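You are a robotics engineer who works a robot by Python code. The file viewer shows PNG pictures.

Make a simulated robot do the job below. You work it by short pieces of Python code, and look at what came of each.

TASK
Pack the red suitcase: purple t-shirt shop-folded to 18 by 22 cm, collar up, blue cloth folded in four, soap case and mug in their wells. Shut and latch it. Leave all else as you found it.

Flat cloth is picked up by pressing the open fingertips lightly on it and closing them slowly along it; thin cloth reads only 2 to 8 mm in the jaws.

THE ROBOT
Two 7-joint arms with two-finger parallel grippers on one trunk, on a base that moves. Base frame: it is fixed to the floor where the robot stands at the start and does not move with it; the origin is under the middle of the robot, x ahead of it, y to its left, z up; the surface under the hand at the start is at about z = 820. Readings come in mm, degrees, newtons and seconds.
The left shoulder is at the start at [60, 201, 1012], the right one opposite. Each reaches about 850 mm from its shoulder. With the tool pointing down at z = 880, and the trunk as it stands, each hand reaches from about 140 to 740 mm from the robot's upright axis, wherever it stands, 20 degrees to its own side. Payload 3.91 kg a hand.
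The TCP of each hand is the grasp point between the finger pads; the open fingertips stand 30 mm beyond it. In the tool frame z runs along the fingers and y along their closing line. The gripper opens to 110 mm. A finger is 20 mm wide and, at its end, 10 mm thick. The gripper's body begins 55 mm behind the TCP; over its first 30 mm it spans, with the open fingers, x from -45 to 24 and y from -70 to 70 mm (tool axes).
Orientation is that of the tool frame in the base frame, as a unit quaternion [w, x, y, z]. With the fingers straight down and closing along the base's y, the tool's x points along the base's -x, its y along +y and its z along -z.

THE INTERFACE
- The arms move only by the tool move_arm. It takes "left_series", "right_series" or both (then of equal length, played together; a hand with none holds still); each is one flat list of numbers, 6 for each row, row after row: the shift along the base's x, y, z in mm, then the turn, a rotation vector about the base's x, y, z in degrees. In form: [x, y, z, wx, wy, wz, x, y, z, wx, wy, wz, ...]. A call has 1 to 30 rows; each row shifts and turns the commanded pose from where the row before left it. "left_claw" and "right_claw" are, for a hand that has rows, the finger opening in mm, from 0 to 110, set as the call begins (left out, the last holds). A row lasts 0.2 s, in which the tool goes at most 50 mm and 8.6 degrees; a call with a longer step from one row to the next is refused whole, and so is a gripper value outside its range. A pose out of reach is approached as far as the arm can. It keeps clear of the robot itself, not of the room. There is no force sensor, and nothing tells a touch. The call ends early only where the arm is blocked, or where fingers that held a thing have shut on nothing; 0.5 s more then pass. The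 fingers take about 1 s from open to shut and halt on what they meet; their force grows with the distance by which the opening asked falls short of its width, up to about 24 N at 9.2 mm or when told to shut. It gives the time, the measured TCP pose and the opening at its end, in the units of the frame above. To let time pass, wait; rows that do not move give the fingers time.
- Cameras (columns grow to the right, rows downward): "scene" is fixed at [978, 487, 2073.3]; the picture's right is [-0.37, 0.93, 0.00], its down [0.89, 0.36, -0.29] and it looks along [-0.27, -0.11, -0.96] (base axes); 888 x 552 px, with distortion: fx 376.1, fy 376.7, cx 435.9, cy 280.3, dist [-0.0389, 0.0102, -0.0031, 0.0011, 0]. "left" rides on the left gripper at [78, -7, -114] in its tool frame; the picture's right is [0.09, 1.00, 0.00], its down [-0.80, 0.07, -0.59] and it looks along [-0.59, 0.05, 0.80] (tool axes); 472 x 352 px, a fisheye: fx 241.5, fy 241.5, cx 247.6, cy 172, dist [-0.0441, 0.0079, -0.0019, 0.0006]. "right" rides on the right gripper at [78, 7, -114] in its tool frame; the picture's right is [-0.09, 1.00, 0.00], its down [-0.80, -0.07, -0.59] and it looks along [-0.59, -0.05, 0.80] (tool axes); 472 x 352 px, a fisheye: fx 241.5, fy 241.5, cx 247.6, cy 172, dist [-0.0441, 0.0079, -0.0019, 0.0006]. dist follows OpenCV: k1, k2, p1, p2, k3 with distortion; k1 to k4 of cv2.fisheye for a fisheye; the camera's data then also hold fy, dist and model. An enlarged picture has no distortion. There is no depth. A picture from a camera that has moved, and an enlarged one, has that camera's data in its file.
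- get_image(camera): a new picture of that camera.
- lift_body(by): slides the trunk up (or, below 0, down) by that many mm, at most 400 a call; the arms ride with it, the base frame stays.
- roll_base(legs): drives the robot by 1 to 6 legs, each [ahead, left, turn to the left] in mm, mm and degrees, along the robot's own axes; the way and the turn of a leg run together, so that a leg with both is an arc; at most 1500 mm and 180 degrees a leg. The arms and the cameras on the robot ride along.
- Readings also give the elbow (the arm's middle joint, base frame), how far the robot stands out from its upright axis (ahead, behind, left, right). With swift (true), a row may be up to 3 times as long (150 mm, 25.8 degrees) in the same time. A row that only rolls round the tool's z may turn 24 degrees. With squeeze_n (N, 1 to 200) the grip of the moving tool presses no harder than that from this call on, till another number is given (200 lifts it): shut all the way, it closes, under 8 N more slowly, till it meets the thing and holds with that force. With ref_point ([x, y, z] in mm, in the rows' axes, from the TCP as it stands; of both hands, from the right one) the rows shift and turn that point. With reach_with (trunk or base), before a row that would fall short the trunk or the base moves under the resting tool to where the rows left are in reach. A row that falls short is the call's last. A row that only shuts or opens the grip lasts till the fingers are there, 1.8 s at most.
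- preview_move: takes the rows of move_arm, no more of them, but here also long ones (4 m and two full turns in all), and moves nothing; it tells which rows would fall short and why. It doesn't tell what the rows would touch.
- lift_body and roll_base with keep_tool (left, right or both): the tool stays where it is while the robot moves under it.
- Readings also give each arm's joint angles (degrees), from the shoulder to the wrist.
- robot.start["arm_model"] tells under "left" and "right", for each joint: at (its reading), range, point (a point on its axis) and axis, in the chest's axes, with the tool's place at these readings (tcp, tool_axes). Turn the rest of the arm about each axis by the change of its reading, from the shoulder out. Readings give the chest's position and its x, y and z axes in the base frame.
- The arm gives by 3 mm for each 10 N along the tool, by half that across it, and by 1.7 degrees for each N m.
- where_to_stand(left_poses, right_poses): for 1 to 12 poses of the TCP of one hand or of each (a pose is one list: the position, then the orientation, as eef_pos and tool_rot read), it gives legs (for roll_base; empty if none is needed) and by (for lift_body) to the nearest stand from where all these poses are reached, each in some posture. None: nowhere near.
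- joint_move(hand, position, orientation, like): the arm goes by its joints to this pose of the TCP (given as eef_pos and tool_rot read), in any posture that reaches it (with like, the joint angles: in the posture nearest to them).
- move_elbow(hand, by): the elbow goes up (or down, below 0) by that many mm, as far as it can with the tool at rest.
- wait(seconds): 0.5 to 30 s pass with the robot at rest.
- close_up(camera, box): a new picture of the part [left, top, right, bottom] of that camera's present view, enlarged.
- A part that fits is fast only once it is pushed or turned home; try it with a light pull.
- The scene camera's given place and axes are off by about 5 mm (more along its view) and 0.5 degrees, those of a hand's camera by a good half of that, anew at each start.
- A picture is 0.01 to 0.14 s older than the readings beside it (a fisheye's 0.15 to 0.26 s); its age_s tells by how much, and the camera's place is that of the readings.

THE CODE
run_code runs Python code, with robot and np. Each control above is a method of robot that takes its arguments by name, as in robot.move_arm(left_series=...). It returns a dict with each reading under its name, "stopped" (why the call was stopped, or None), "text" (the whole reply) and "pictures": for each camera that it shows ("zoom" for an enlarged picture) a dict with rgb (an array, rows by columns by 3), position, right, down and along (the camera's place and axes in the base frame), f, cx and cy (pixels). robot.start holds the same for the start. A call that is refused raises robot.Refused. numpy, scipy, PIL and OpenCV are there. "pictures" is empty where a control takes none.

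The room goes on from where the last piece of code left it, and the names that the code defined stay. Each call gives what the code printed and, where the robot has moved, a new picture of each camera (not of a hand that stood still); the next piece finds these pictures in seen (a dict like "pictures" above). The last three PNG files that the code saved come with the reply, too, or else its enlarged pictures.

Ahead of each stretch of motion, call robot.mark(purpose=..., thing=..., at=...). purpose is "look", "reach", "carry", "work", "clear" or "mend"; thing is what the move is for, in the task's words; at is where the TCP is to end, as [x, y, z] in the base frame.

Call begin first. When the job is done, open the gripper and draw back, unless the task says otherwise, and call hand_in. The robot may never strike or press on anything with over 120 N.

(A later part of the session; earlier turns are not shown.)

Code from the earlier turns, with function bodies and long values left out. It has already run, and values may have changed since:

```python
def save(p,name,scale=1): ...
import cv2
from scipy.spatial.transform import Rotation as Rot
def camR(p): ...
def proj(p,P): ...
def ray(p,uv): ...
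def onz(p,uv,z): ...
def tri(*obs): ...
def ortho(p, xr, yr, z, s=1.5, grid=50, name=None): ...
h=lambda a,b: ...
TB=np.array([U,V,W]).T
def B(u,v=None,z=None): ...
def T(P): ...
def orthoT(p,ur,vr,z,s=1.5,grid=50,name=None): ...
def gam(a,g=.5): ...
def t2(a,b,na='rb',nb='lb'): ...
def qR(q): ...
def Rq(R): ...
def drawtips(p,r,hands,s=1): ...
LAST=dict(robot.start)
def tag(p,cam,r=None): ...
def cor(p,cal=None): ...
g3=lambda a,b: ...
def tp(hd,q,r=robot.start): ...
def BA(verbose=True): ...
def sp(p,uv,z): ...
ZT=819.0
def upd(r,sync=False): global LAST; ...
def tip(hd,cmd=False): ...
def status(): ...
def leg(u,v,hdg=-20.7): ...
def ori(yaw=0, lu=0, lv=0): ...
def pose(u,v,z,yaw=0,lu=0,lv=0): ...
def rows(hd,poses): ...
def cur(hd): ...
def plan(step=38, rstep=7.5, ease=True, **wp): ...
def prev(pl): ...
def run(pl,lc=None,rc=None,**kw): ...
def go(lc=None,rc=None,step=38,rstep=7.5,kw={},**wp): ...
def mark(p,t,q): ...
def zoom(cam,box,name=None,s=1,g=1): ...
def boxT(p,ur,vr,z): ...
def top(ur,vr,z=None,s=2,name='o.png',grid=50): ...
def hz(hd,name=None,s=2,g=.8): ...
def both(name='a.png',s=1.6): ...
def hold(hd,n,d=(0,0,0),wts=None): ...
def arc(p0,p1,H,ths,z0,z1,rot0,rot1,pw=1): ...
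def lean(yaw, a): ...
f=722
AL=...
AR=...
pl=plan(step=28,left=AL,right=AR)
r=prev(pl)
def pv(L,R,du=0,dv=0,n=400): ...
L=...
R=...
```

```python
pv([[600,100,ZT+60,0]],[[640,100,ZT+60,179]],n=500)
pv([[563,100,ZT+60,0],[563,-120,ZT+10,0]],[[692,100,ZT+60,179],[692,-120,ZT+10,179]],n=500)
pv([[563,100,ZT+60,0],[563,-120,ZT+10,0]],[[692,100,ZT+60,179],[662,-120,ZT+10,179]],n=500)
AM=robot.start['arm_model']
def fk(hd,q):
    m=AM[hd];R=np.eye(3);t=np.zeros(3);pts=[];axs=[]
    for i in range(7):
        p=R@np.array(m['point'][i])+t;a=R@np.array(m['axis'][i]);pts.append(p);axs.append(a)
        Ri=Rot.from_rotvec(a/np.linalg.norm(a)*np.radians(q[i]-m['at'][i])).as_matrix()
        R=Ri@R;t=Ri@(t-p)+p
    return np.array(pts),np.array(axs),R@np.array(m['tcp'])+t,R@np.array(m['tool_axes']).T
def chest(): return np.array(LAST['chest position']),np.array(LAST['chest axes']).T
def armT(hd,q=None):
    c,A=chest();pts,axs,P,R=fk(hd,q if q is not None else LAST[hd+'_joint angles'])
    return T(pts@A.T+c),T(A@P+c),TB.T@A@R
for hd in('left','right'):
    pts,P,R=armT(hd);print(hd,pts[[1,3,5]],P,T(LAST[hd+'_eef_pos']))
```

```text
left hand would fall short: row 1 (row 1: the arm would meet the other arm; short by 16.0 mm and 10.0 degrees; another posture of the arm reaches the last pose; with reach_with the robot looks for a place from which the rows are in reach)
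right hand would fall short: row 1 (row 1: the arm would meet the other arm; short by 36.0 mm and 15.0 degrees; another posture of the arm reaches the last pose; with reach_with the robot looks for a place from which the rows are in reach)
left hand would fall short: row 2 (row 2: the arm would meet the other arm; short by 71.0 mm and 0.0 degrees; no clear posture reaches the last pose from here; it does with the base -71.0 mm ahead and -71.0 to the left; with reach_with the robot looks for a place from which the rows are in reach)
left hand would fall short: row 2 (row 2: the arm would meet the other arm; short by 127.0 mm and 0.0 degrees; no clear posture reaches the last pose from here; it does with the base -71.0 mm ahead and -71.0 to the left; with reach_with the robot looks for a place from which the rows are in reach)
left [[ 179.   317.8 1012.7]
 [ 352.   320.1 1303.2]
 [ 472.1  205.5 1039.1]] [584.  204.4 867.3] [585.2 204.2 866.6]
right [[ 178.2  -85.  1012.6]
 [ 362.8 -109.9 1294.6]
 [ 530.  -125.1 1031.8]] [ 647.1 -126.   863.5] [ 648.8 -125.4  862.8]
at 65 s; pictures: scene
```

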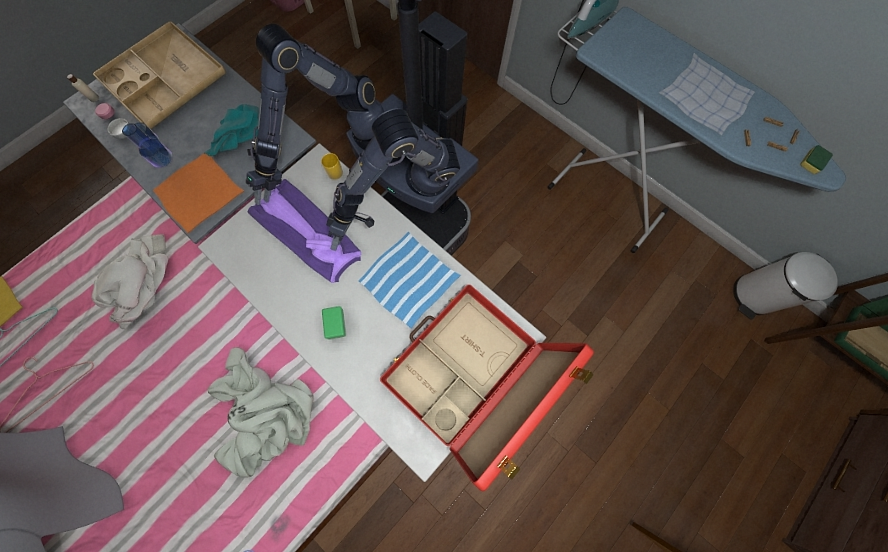

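```python
def pair(cu,cv,z,ang,half=70,ll=20,lr=0,tilt=0):
    # ang=0: right hand far (+u), left near; turning clockwise to -180
    a=np.radians(ang);e=np.array([np.cos(a),np.sin(a)]);f=np.array([-e[1],e[0]])
    return ([cu-half*e[0],cv-half*e[1],z,ang,*(-ll*e+tilt*f)],[cu+half*e[0],cv+half*e[1],z,180+ang,*(lr*e+tilt*f)])
ch=[([590,220,ZT+70,-40,-20,0],[660,-60,ZT+70,110,-10,0]),pair(628,260,ZT+40,-1,65,18),pair(628,260,ZT+5,0,65,18),pair(628,75,ZT+190,0,65,18,0,-10),pair(628,-100,ZT+18,0,65,18,0,-25),pair(628,-150,ZT+18,0,65,18),pair(630,-125,ZT+10,0,70,18),
 pair(630,0,ZT+140,0,70,18),pair(610,80,ZT+300,0,70,18),pair(590,100,ZT+320,-45,70,14,4),pair(570,110,ZT+320,-90,70,10,10),pair(550,110,ZT+320,-135,70,4,14),pair(545,110,ZT+320,-180,70,0,18),pair(545,-60,ZT+230,-180,70,0,18),pair(545,130,ZT+20,-180,70,0,18)]
pv([c[0] for c in ch],[c[1] for c in ch],n=1200)
```

```text
every row is in reach
at 65 s; pictures: scene
```

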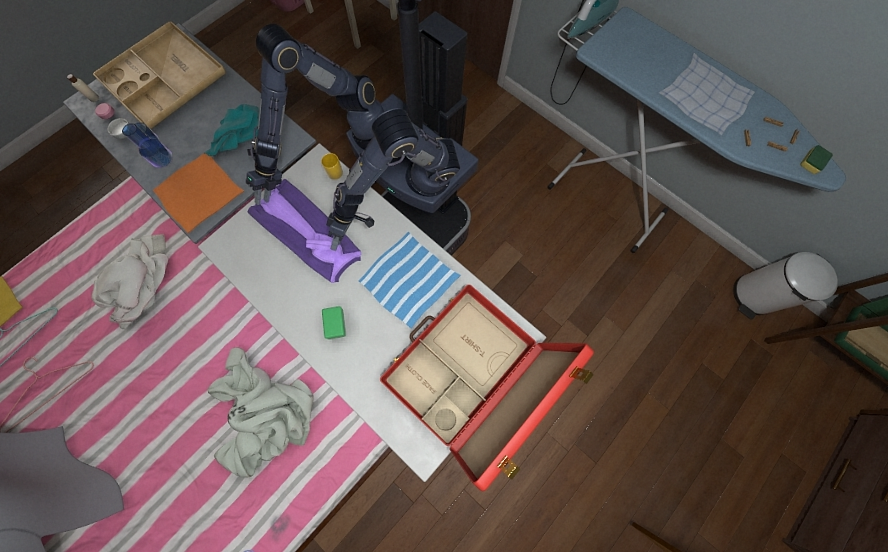

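```python
mark('reach','purple t-shirt',[564,251,ZT+25])
pl=plan(left=[[592,206,ZT+48,-58,-30,0],[570,235,ZT+62,-25,-22,0],[562,252,ZT+50,-3,-19,0],[564,251,ZT+28,0,-18,0]],
        right=[[660,-124,ZT+46,92,-30,0],[690,20,ZT+85,135,-10,0],[694,235,ZT+62,175,0,0],[692,265,ZT+28,180,0,0]]);r=prev(pl)
if 'every row' in r['text']: run(pl,34,34)
status();a,b=both();p=top((440,840),(-180,360),s=1.8)
save(np.hstack([orthoT(cor(a),(510,690),(160,340),ZT+6,4,20),orthoT(cor(b),(570,750),(160,340),ZT+6,4,20)]),'b.png')
```

```text
15 rows: every row is in reach
t 68.9 stopped None
left tip [564.2 251.1 847.4] cmd [564. 251. 847.] dR 0.1 w 34.4 q [-23.3, 28.3, -9.9, 120.4, -47.1, 25.9, 54.0]
right tip [691.3 265.7 847.4] cmd [692. 265. 847.] dR 0.1 w 33.8 q [-28.1, 80.4, 24.8, 33.1, -41.1, 83.4, -134.3]
base [118.  117.6] -20.7 chest z 1012.5
at 69 s; pictures: scene, right, left, a.png, o.png, b.png
```

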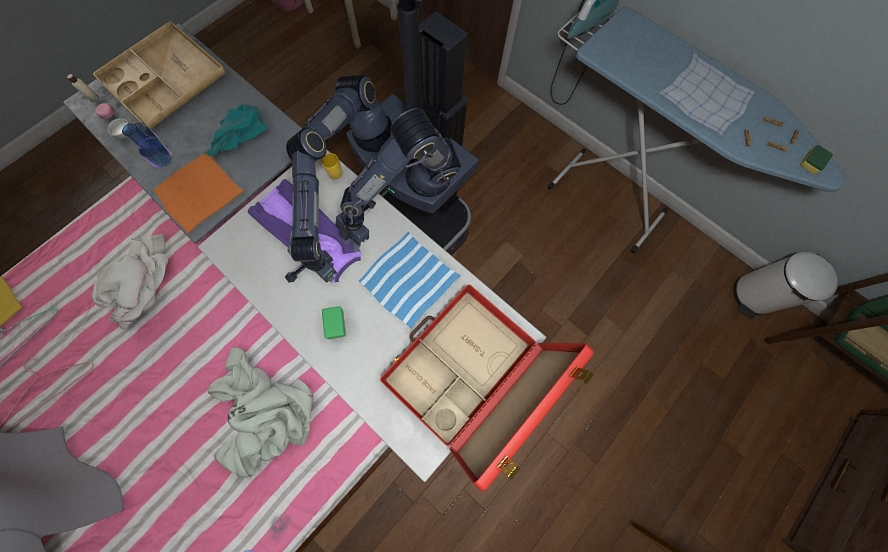

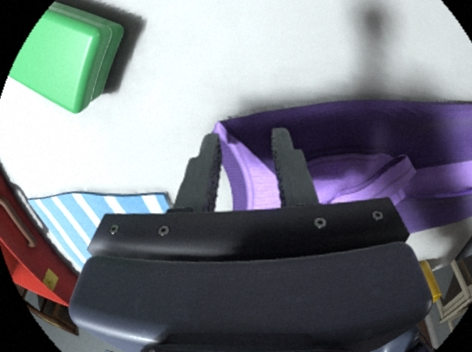

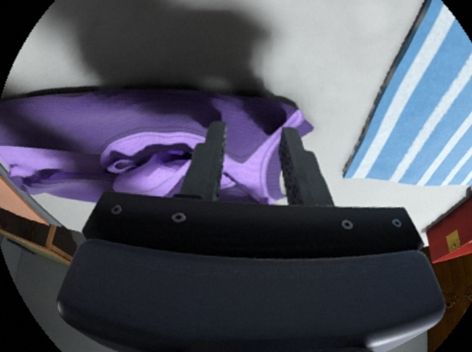

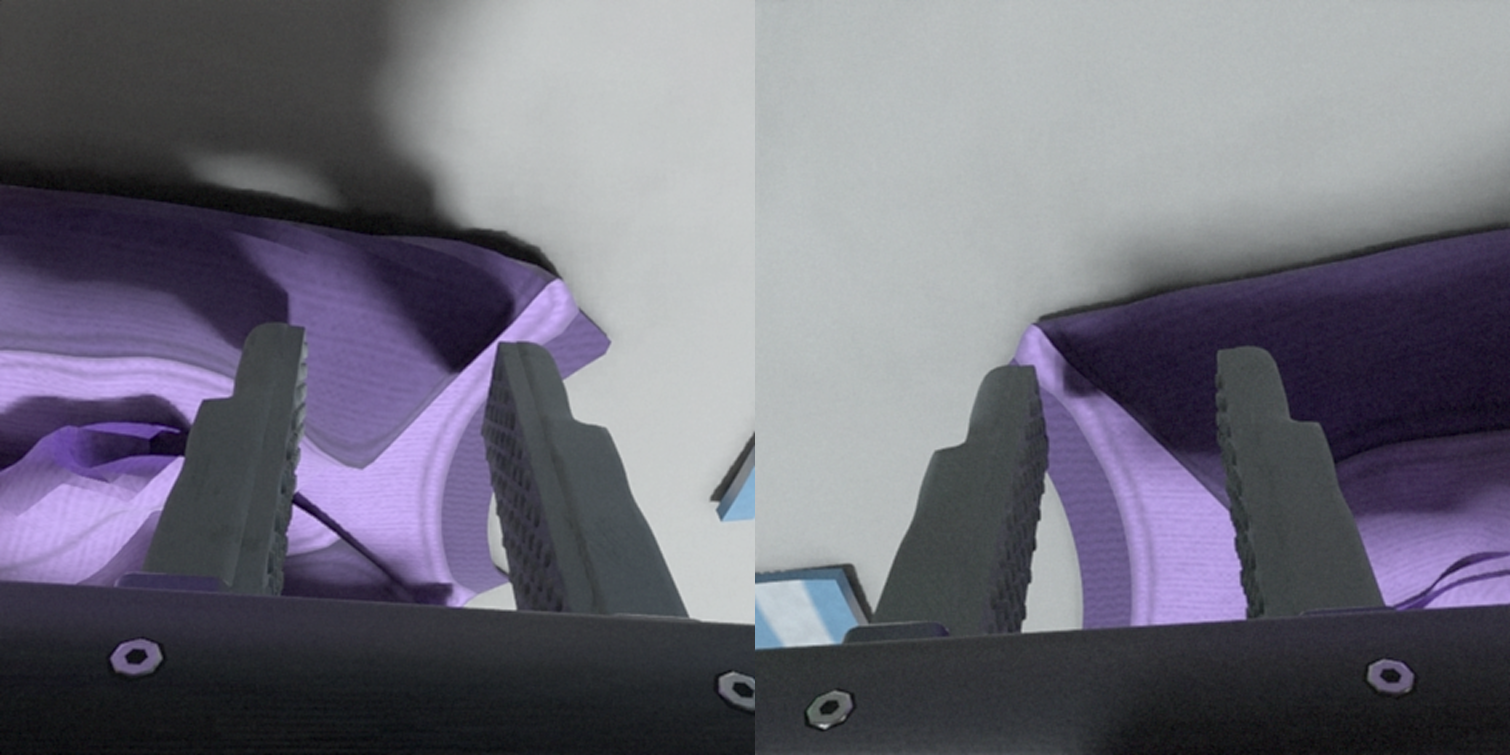

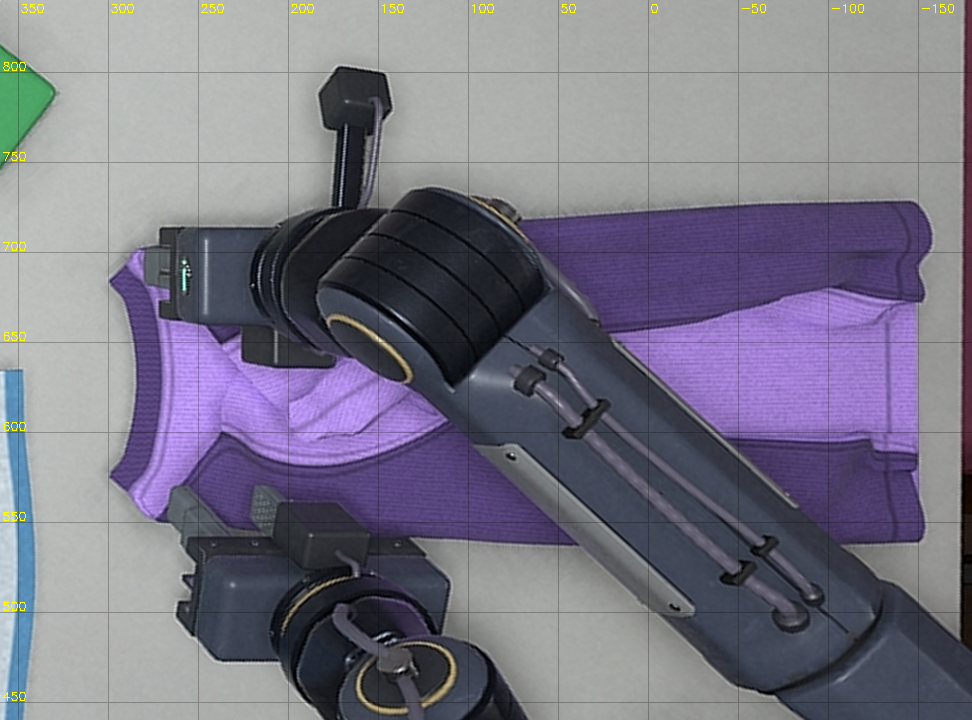

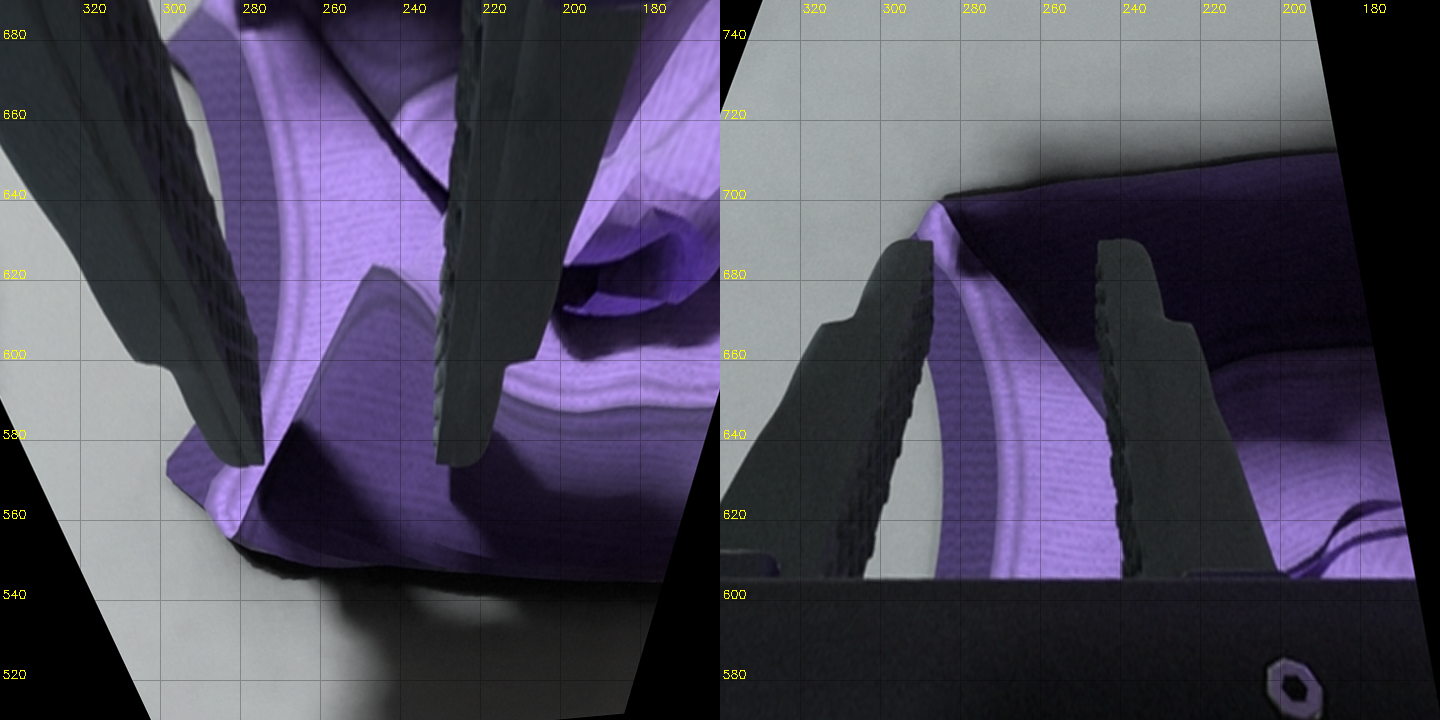

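```python
mark('work','purple t-shirt',[567,256,ZT+6])
go(step=10,left=[[567,256,ZT+16,0,-18,0],[567,256,ZT+5.5,0,-18,0]],right=[[691,263,ZT+13,180],[691,263,ZT+2.5,180]]);status()
run(dict(left=hold('left',2,(0,-7,0),[.3,.7]),right=hold('right',2,(0,-7,0),[.3,.7])),20,20);a,b=both('b.png')
run(dict(left=hold('left',3,(0,-6,0),[.3,.5,.2]),right=hold('right',3,(0,-6,0),[.3,.5,.2])),0,0)
status();both();p=top((440,840),(-180,360),s=1.8)
```

```text
t 70.1 stopped None
left tip [567.4 255.4 827.3] cmd [567.  256.  824.5] dR 0.2 w 34.3 q [-23.5, 31.7, -12.7, 120.6, -50.0, 21.5, 56.2]
right tip [690.3 263.2 824.8] cmd [691.  263.  821.5] dR 0.3 w 33.8 q [-27.0, 81.2, 24.2, 35.7, -41.4, 80.1, -133.4]
base [118.  117.6] -20.7 chest z 1012.8
t 72.4 stopped None
left tip [567.6 243.4 826.6] cmd [567.  243.  824.5] dR 0.4 w 3.0 q [-25.9, 32.8, -13.3, 120.3, -50.4, 21.4, 58.6]
right tip [690.4 250.9 824.8] cmd [691.  250.  821.5] dR 0.3 w 2.6 q [-25.5, 79.3, 24.0, 39.3, -41.4, 78.8, -133.2]
base [118.  117.7] -20.7 chest z 1012.6
at 73 s; pictures: scene, right, left, b.png, a.png, o.png
```

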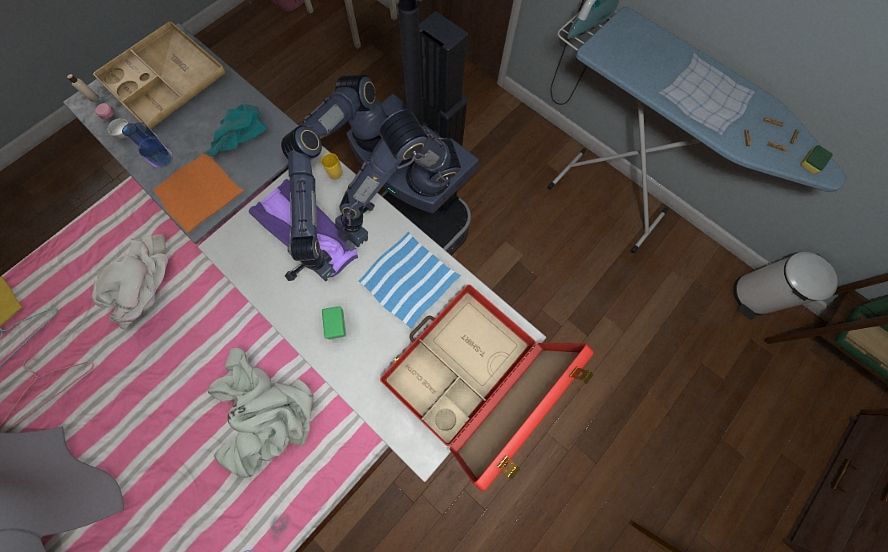

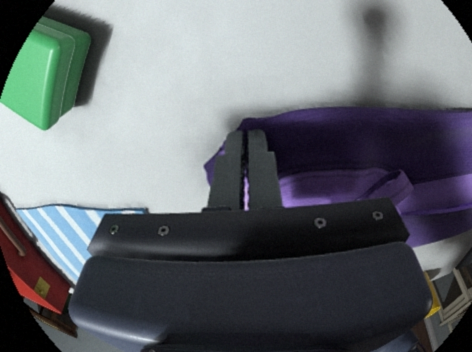

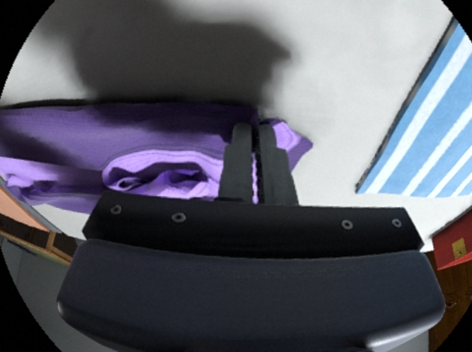

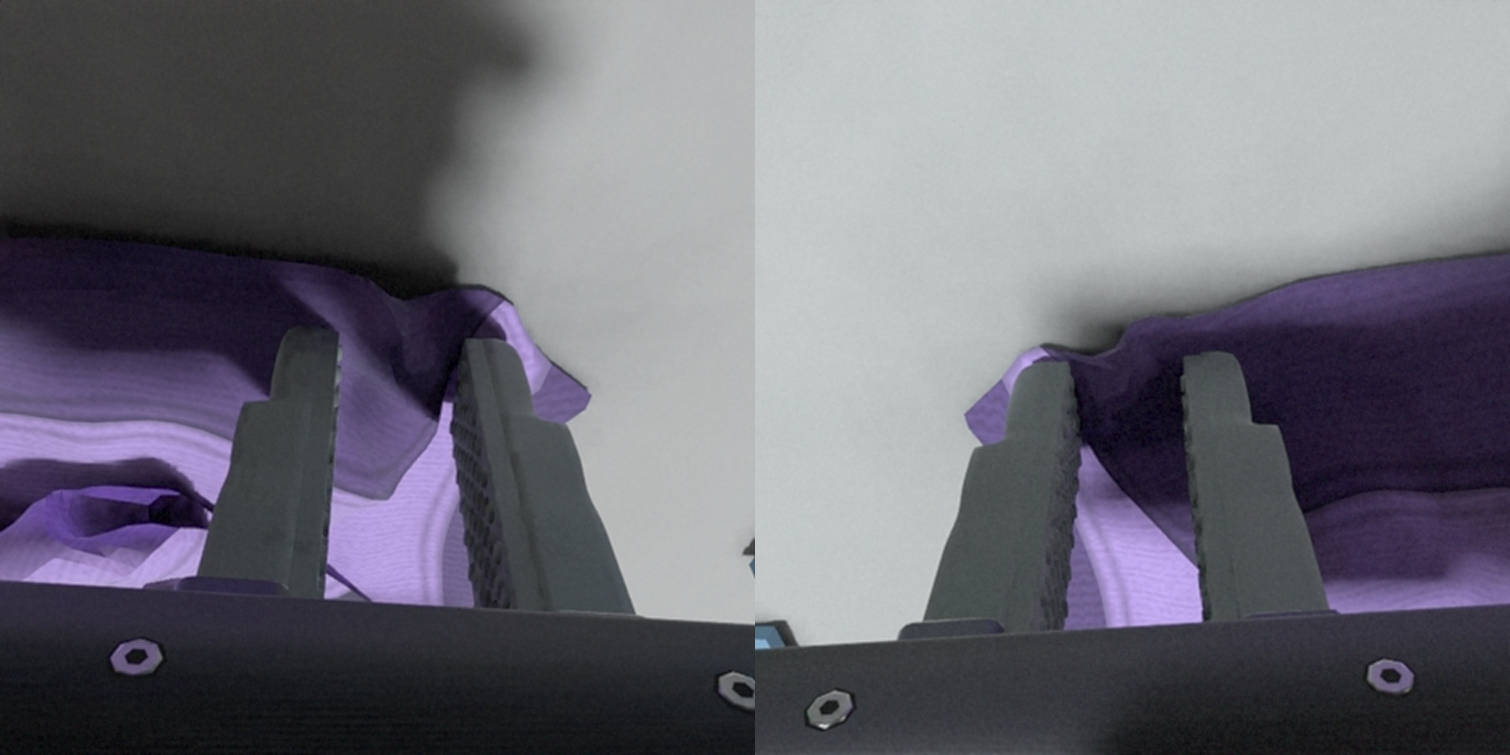

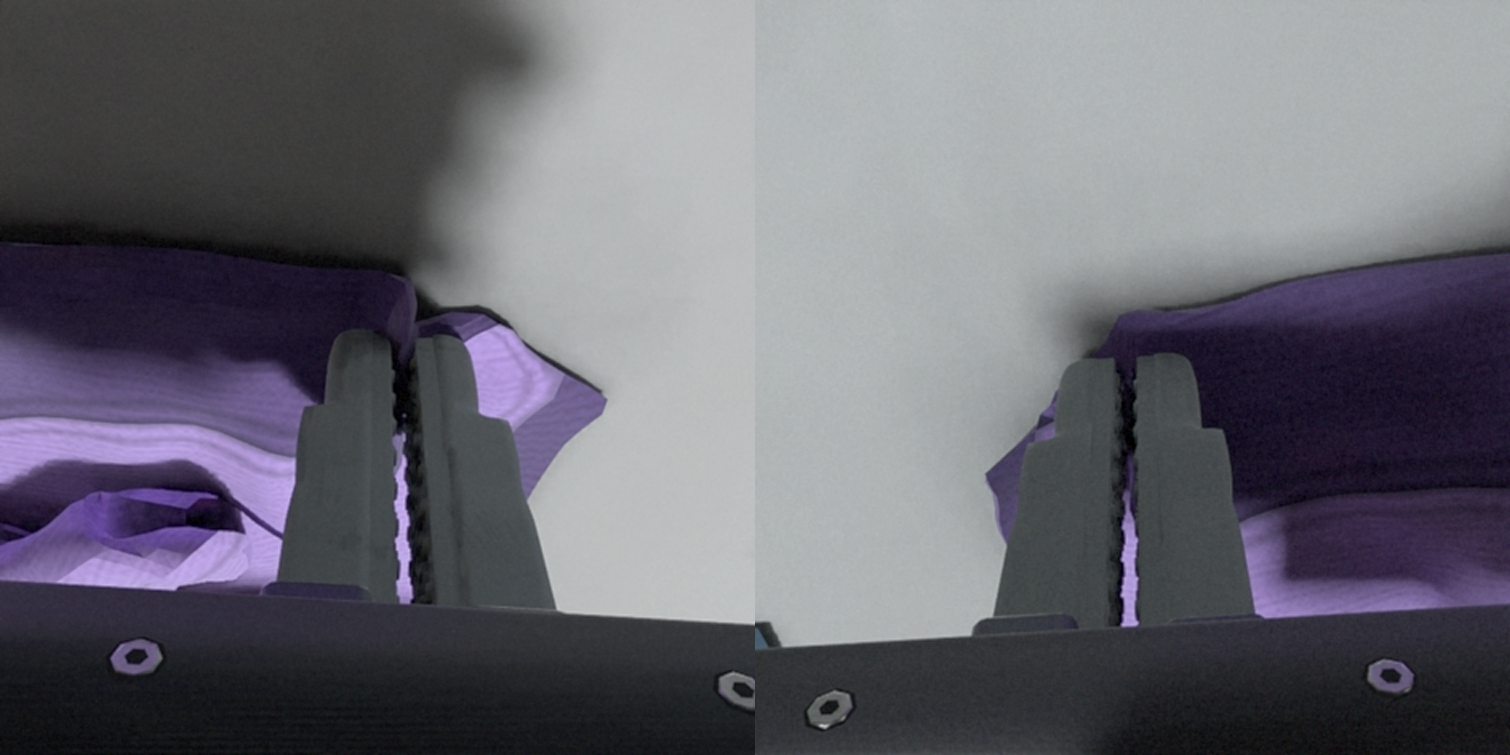

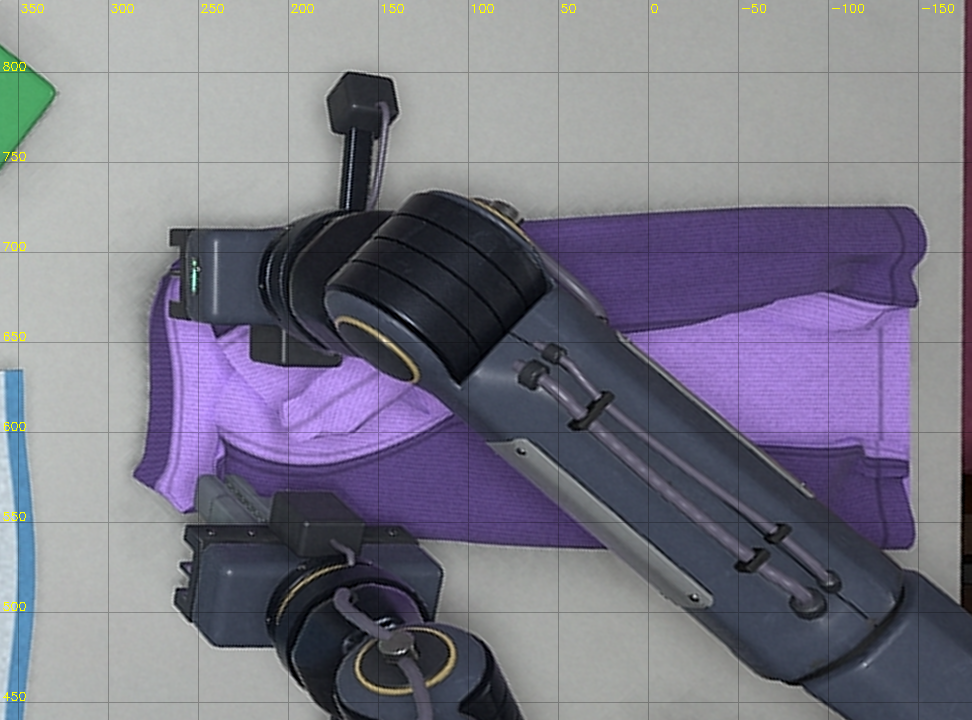

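```python
mark('work','purple t-shirt',[566,-84,ZT+20])
pr=[(236,35,0),(212,80,-2),(172,118,-5),(125,139,-8),(78,144,-12)]
pl=plan(step=30,left=[[565,v-3,ZT+z+2,0,-18,l] for v,z,l in pr],right=[[693,v+3,ZT+z,180,0,l] for v,z,l in pr]);r=prev(pl)
if 'every row' in r['text']: run(pl)
status();p=top((440,840),(-180,360),s=1.8)
a=zoom('left',[100,10,400,220]);b=zoom('right',[100,10,400,220]);save(np.hstack([cv2.resize(gam(x['rgb'],.7),None,fx=1.6,fy=1.6,interpolation=cv2.INTER_CUBIC) for x in(a,b)]),'a.png')
```

```text
9 rows: every row is in reach
t 75.3 stopped None
left tip [565.7  74.4 965.5] cmd [565.  75. 965.] dR 0.2 w 3.0 q [-47.7, 39.6, -1.6, 89.8, -37.4, 66.8, 63.4]
right tip [692.3  80.7 963.5] cmd [693.  81. 963.] dR 0.2 w 2.5 q [-3.1, 49.7, 31.5, 62.7, -31.5, 77.8, -146.3]
base [118.  117.6] -20.7 chest z 1012.5
at 76 s; pictures: scene, right, left, o.png, a.png
```

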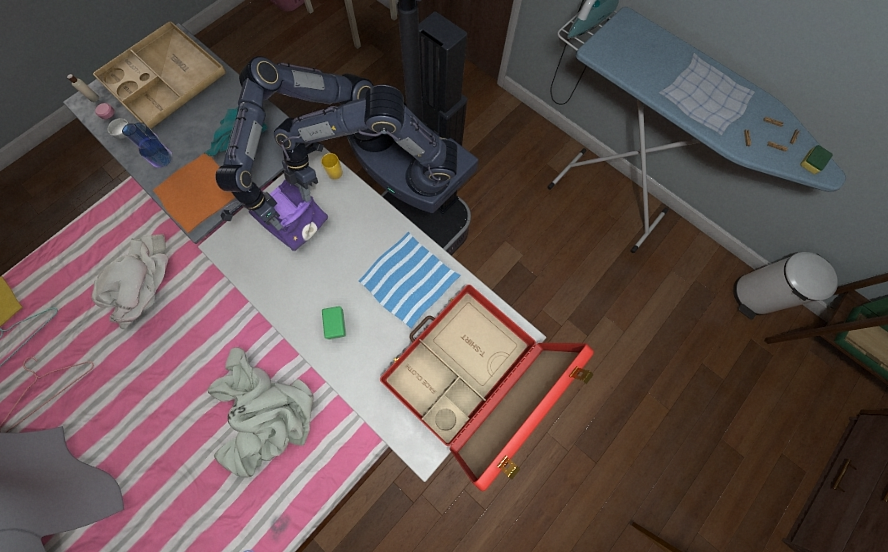

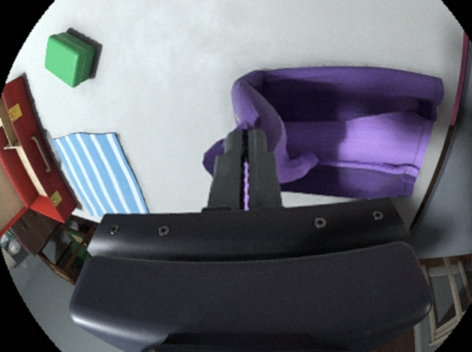

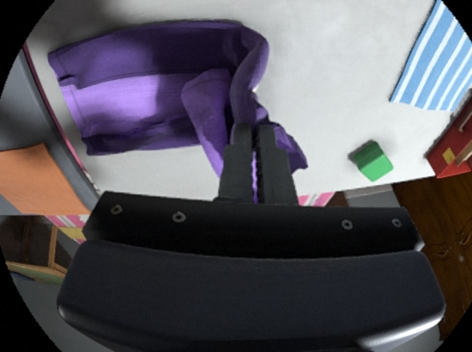

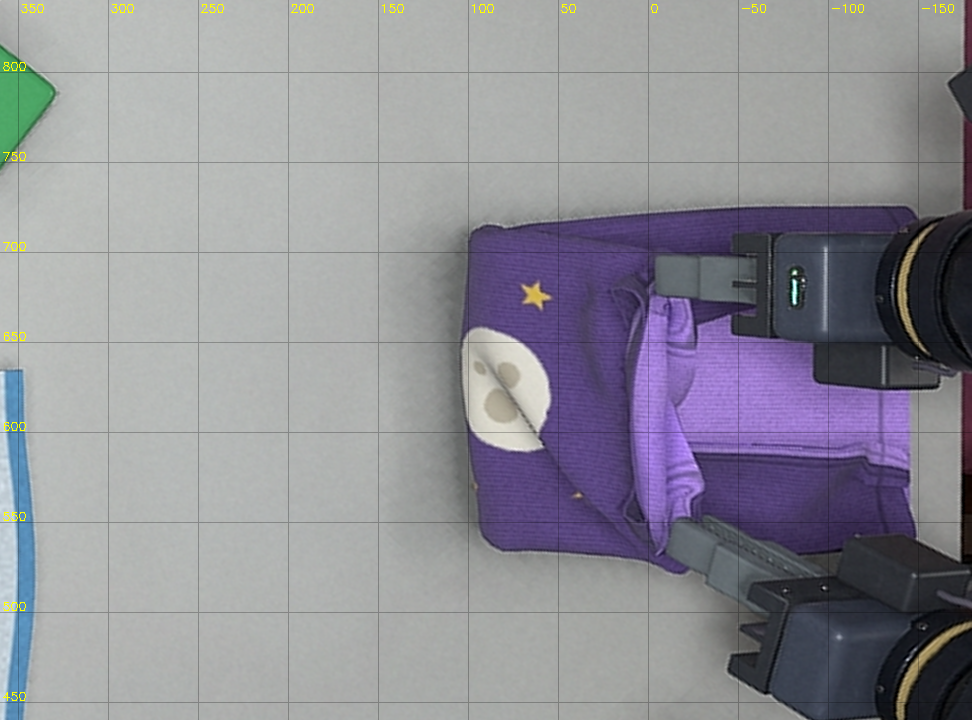

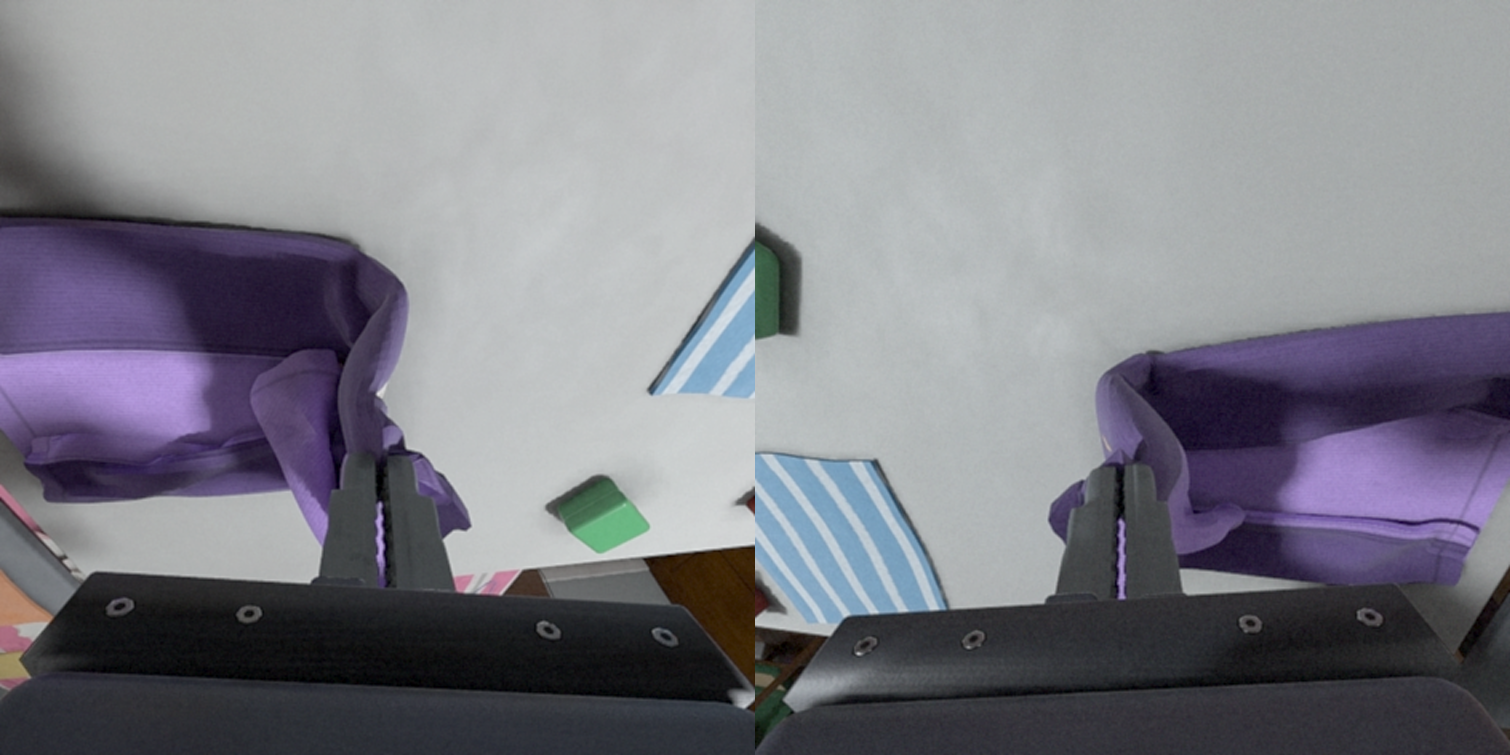

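```python
pr=[(40,142,-15),(0,120,-18),(-35,86,-21),(-62,52,-24)]
pl=plan(step=28,left=[[565,v-1,ZT+z+2,0,-18,l] for v,z,l in pr],right=[[694,v-3,ZT+z,180,0,l] for v,z,l in pr]);r=prev(pl)
if 'every row' in r['text']: run(pl)
status();p=top((440,840),(-180,260),s=1.8)
def wide(name='a.png'):
    a=zoom('left',[100,10,400,220]);b=zoom('right',[100,10,400,220]);save(np.hstack([cv2.resize(gam(x['rgb'],.7),None,fx=1.6,fy=1.6,interpolation=cv2.INTER_CUBIC) for x in(a,b)]),name);return a,b
wide();
```

```text
8 rows: every row is in reach
t 78.4 stopped None
left tip [565.7 -63.3 873.3] cmd [565. -63. 873.] dR 0.4 w 3.0 q [-56.8, 73.2, -1.7, 56.4, -37.8, 82.1, 68.8]
right tip [693.4 -64.1 870.8] cmd [694. -65. 871.] dR 0.1 w 2.5 q [25.2, 50.0, 37.1, 72.6, -25.9, 66.1, -168.3]
base [118.  117.6] -20.7 chest z 1011.9
at 78 s; pictures: scene, right, left, o.png, a.png
```

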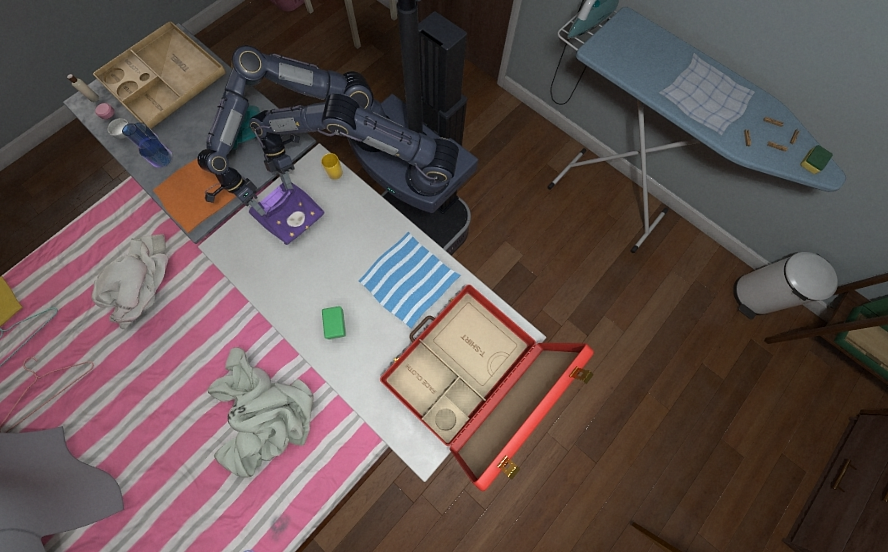

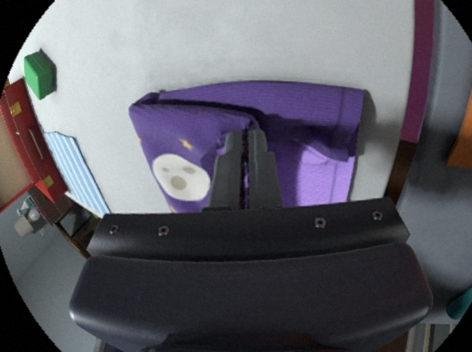

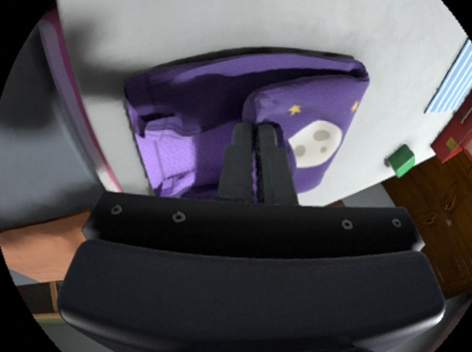

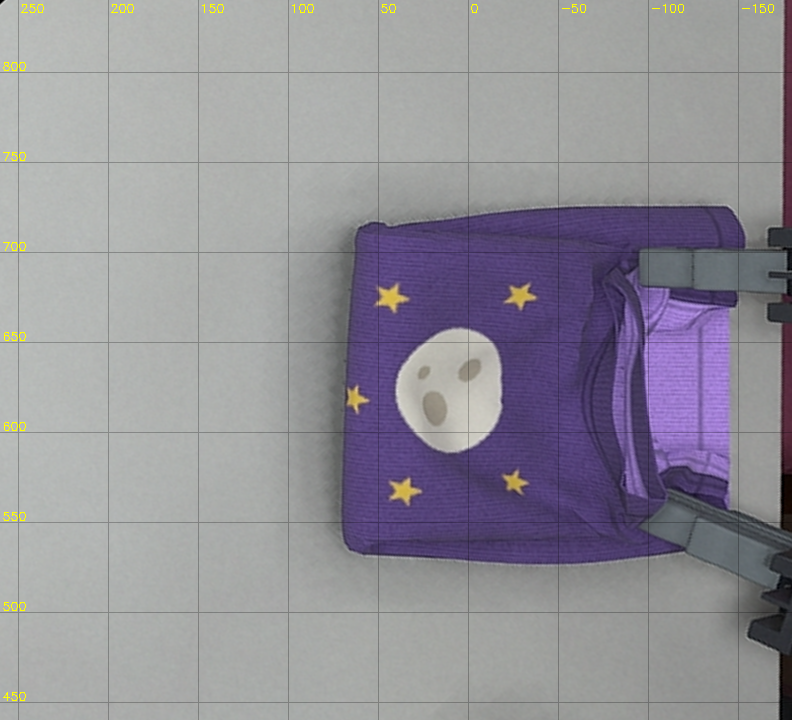

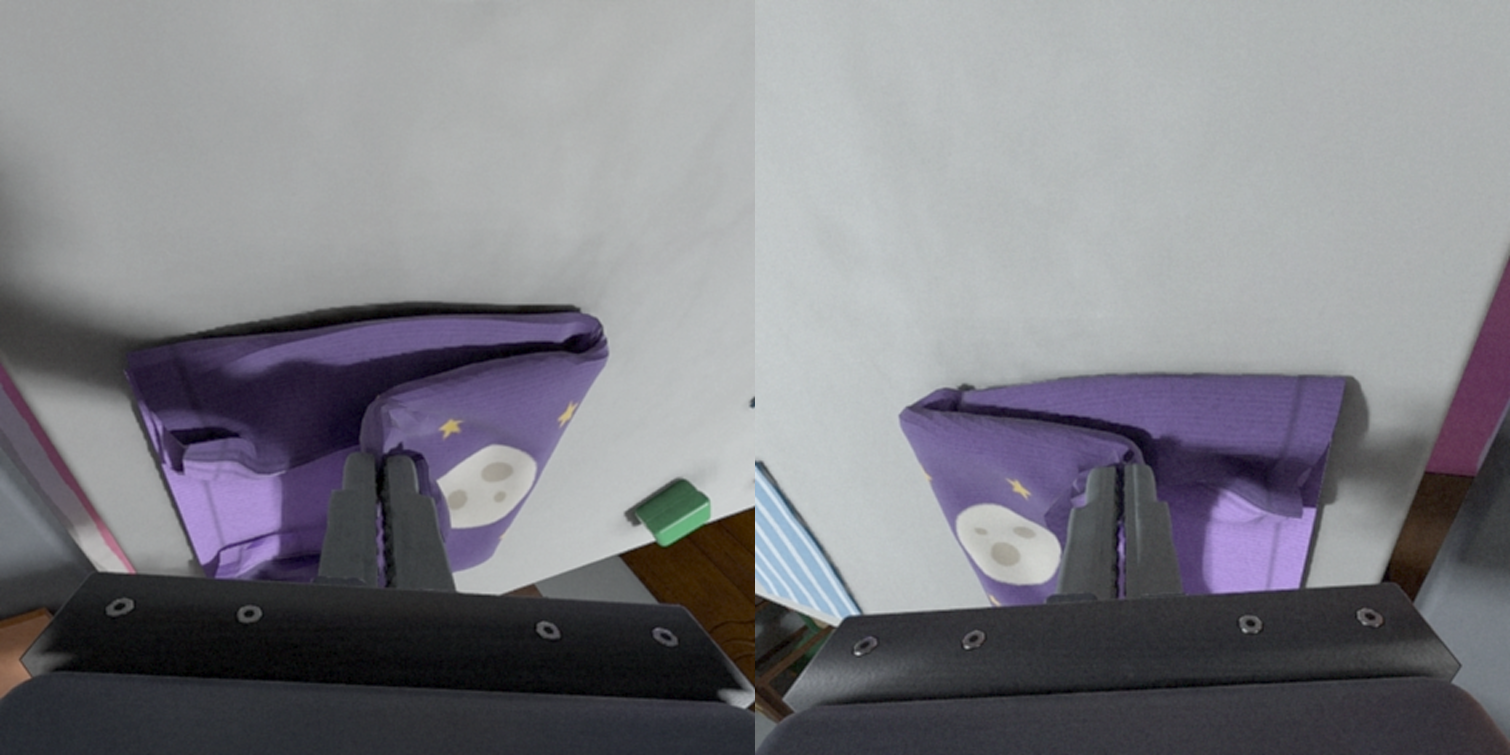

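```python
pl=plan(step=16,left=[[565,-75,ZT+37,0,-18,-22],[565,-82,ZT+23,0,-18,-18]],right=[[695,-79,ZT+35,180,0,-22],[695,-87,ZT+21,180,0,-18]]);r=prev(pl)
if 'every row' in r['text']:
    run(pl);run(dict(left=hold('left',2,(0,-4,3)),right=hold('right',2,(0,-4,3))),20,20)
status();p=top((440,840),(-180,260),s=1.8);both();
```

```text
4 rows: every row is in reach
t 80.5 stopped None
left tip [565.  -86.4 845.3] cmd [565. -86. 845.] dR 0.2 w 20.2 q [-56.1, 74.6, -0.6, 57.4, -36.9, 74.9, 71.4]
right tip [694.4 -91.1 843.3] cmd [695. -91. 843.] dR 0.4 w 20.5 q [24.5, 50.8, 33.6, 72.8, -30.3, 64.9, -168.2]
base [118.  117.6] -20.7 chest z 1011.9
at 81 s; pictures: scene, right, left, o.png, a.png
```

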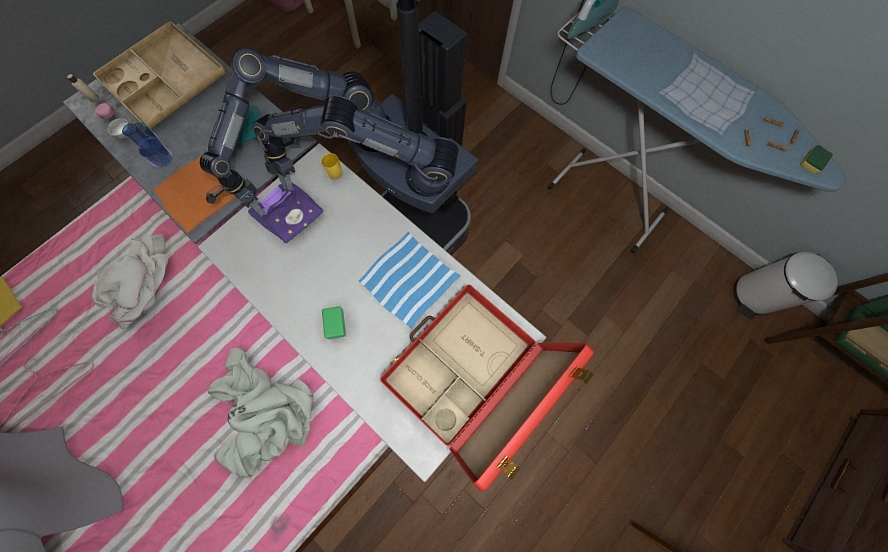

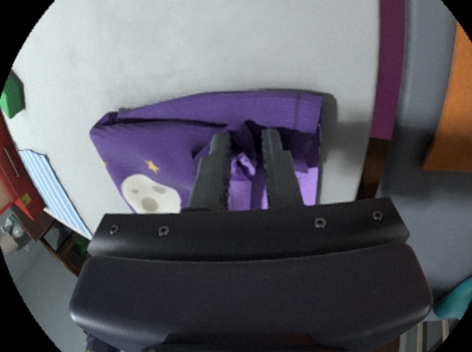

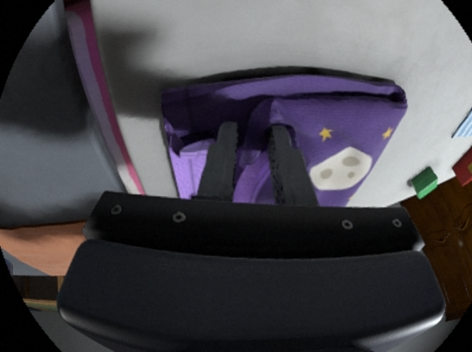

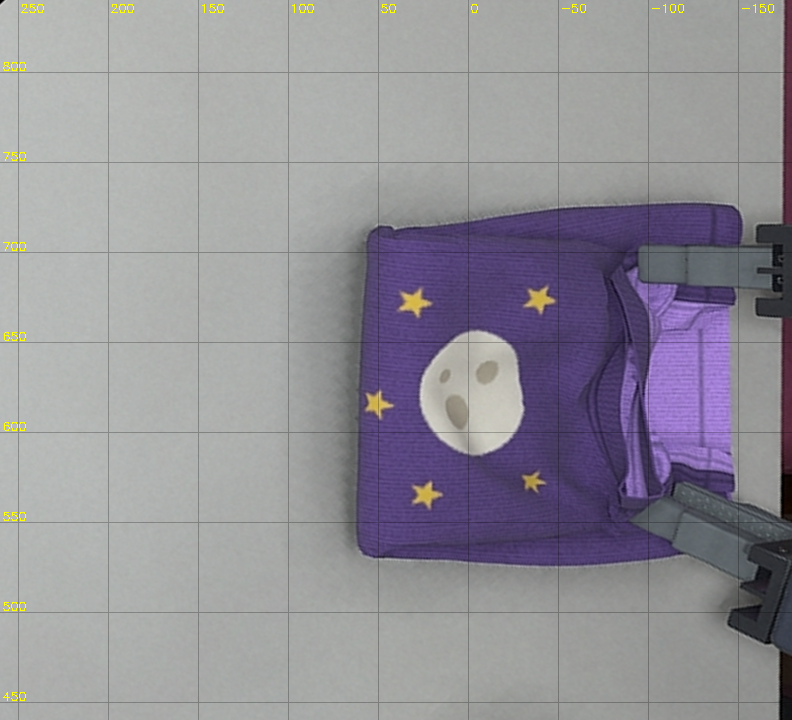

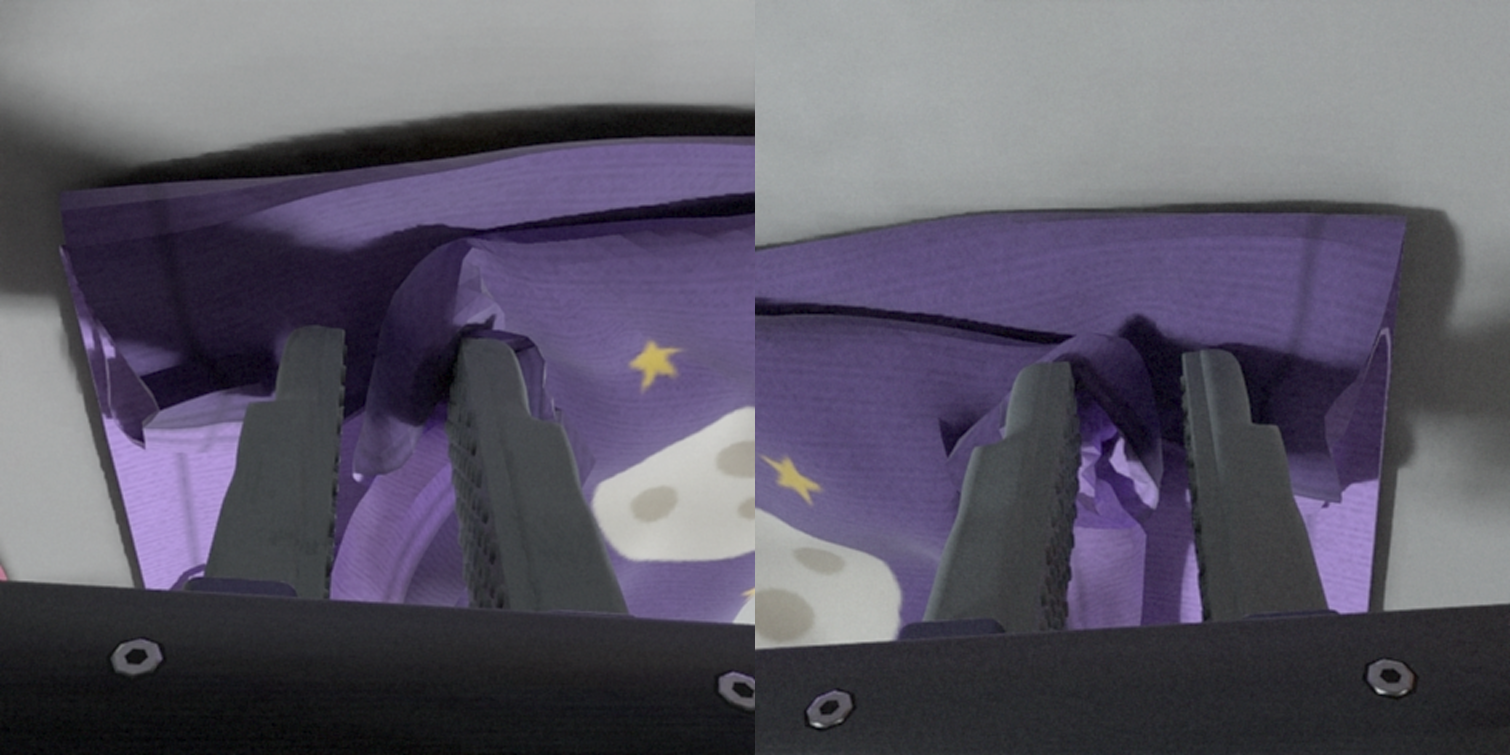

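```python
mark('work','purple t-shirt',[567,-125,ZT+18])
pl=plan(step=12,left=[[567,-92,ZT+23,0,-18,-10],[569,-108,ZT+20,0,-18,-5],[570,-128,ZT+19,0,-18,-3]],right=[[692,-96,ZT+21,180,0,-10],[690,-112,ZT+18,180,0,-5],[688,-132,ZT+17,180,0,-3]]);r=prev(pl)
if 'every row' in r['text']: run(pl)
status();p=top((490,770),(-190,120),z=ZT+12,s=2.6);both();
```

```text
6 rows: every row is in reach
t 82.3 stopped None
left tip [ 570.5 -128.7  837.9] cmd [ 570. -128.  838.] dR 0.2 w 20.2 q [-53.5, 72.0, 2.2, 61.4, -35.6, 60.1, 73.2]
right tip [ 687.3 -132.   835.9] cmd [ 688. -132.  836.] dR 0.1 w 20.3 q [18.7, 47.9, 25.7, 75.6, -40.2, 65.3, -161.7]
base [118.  117.6] -20.7 chest z 1011.9
at 82 s; pictures: scene, right, left, o.png, a.png
```

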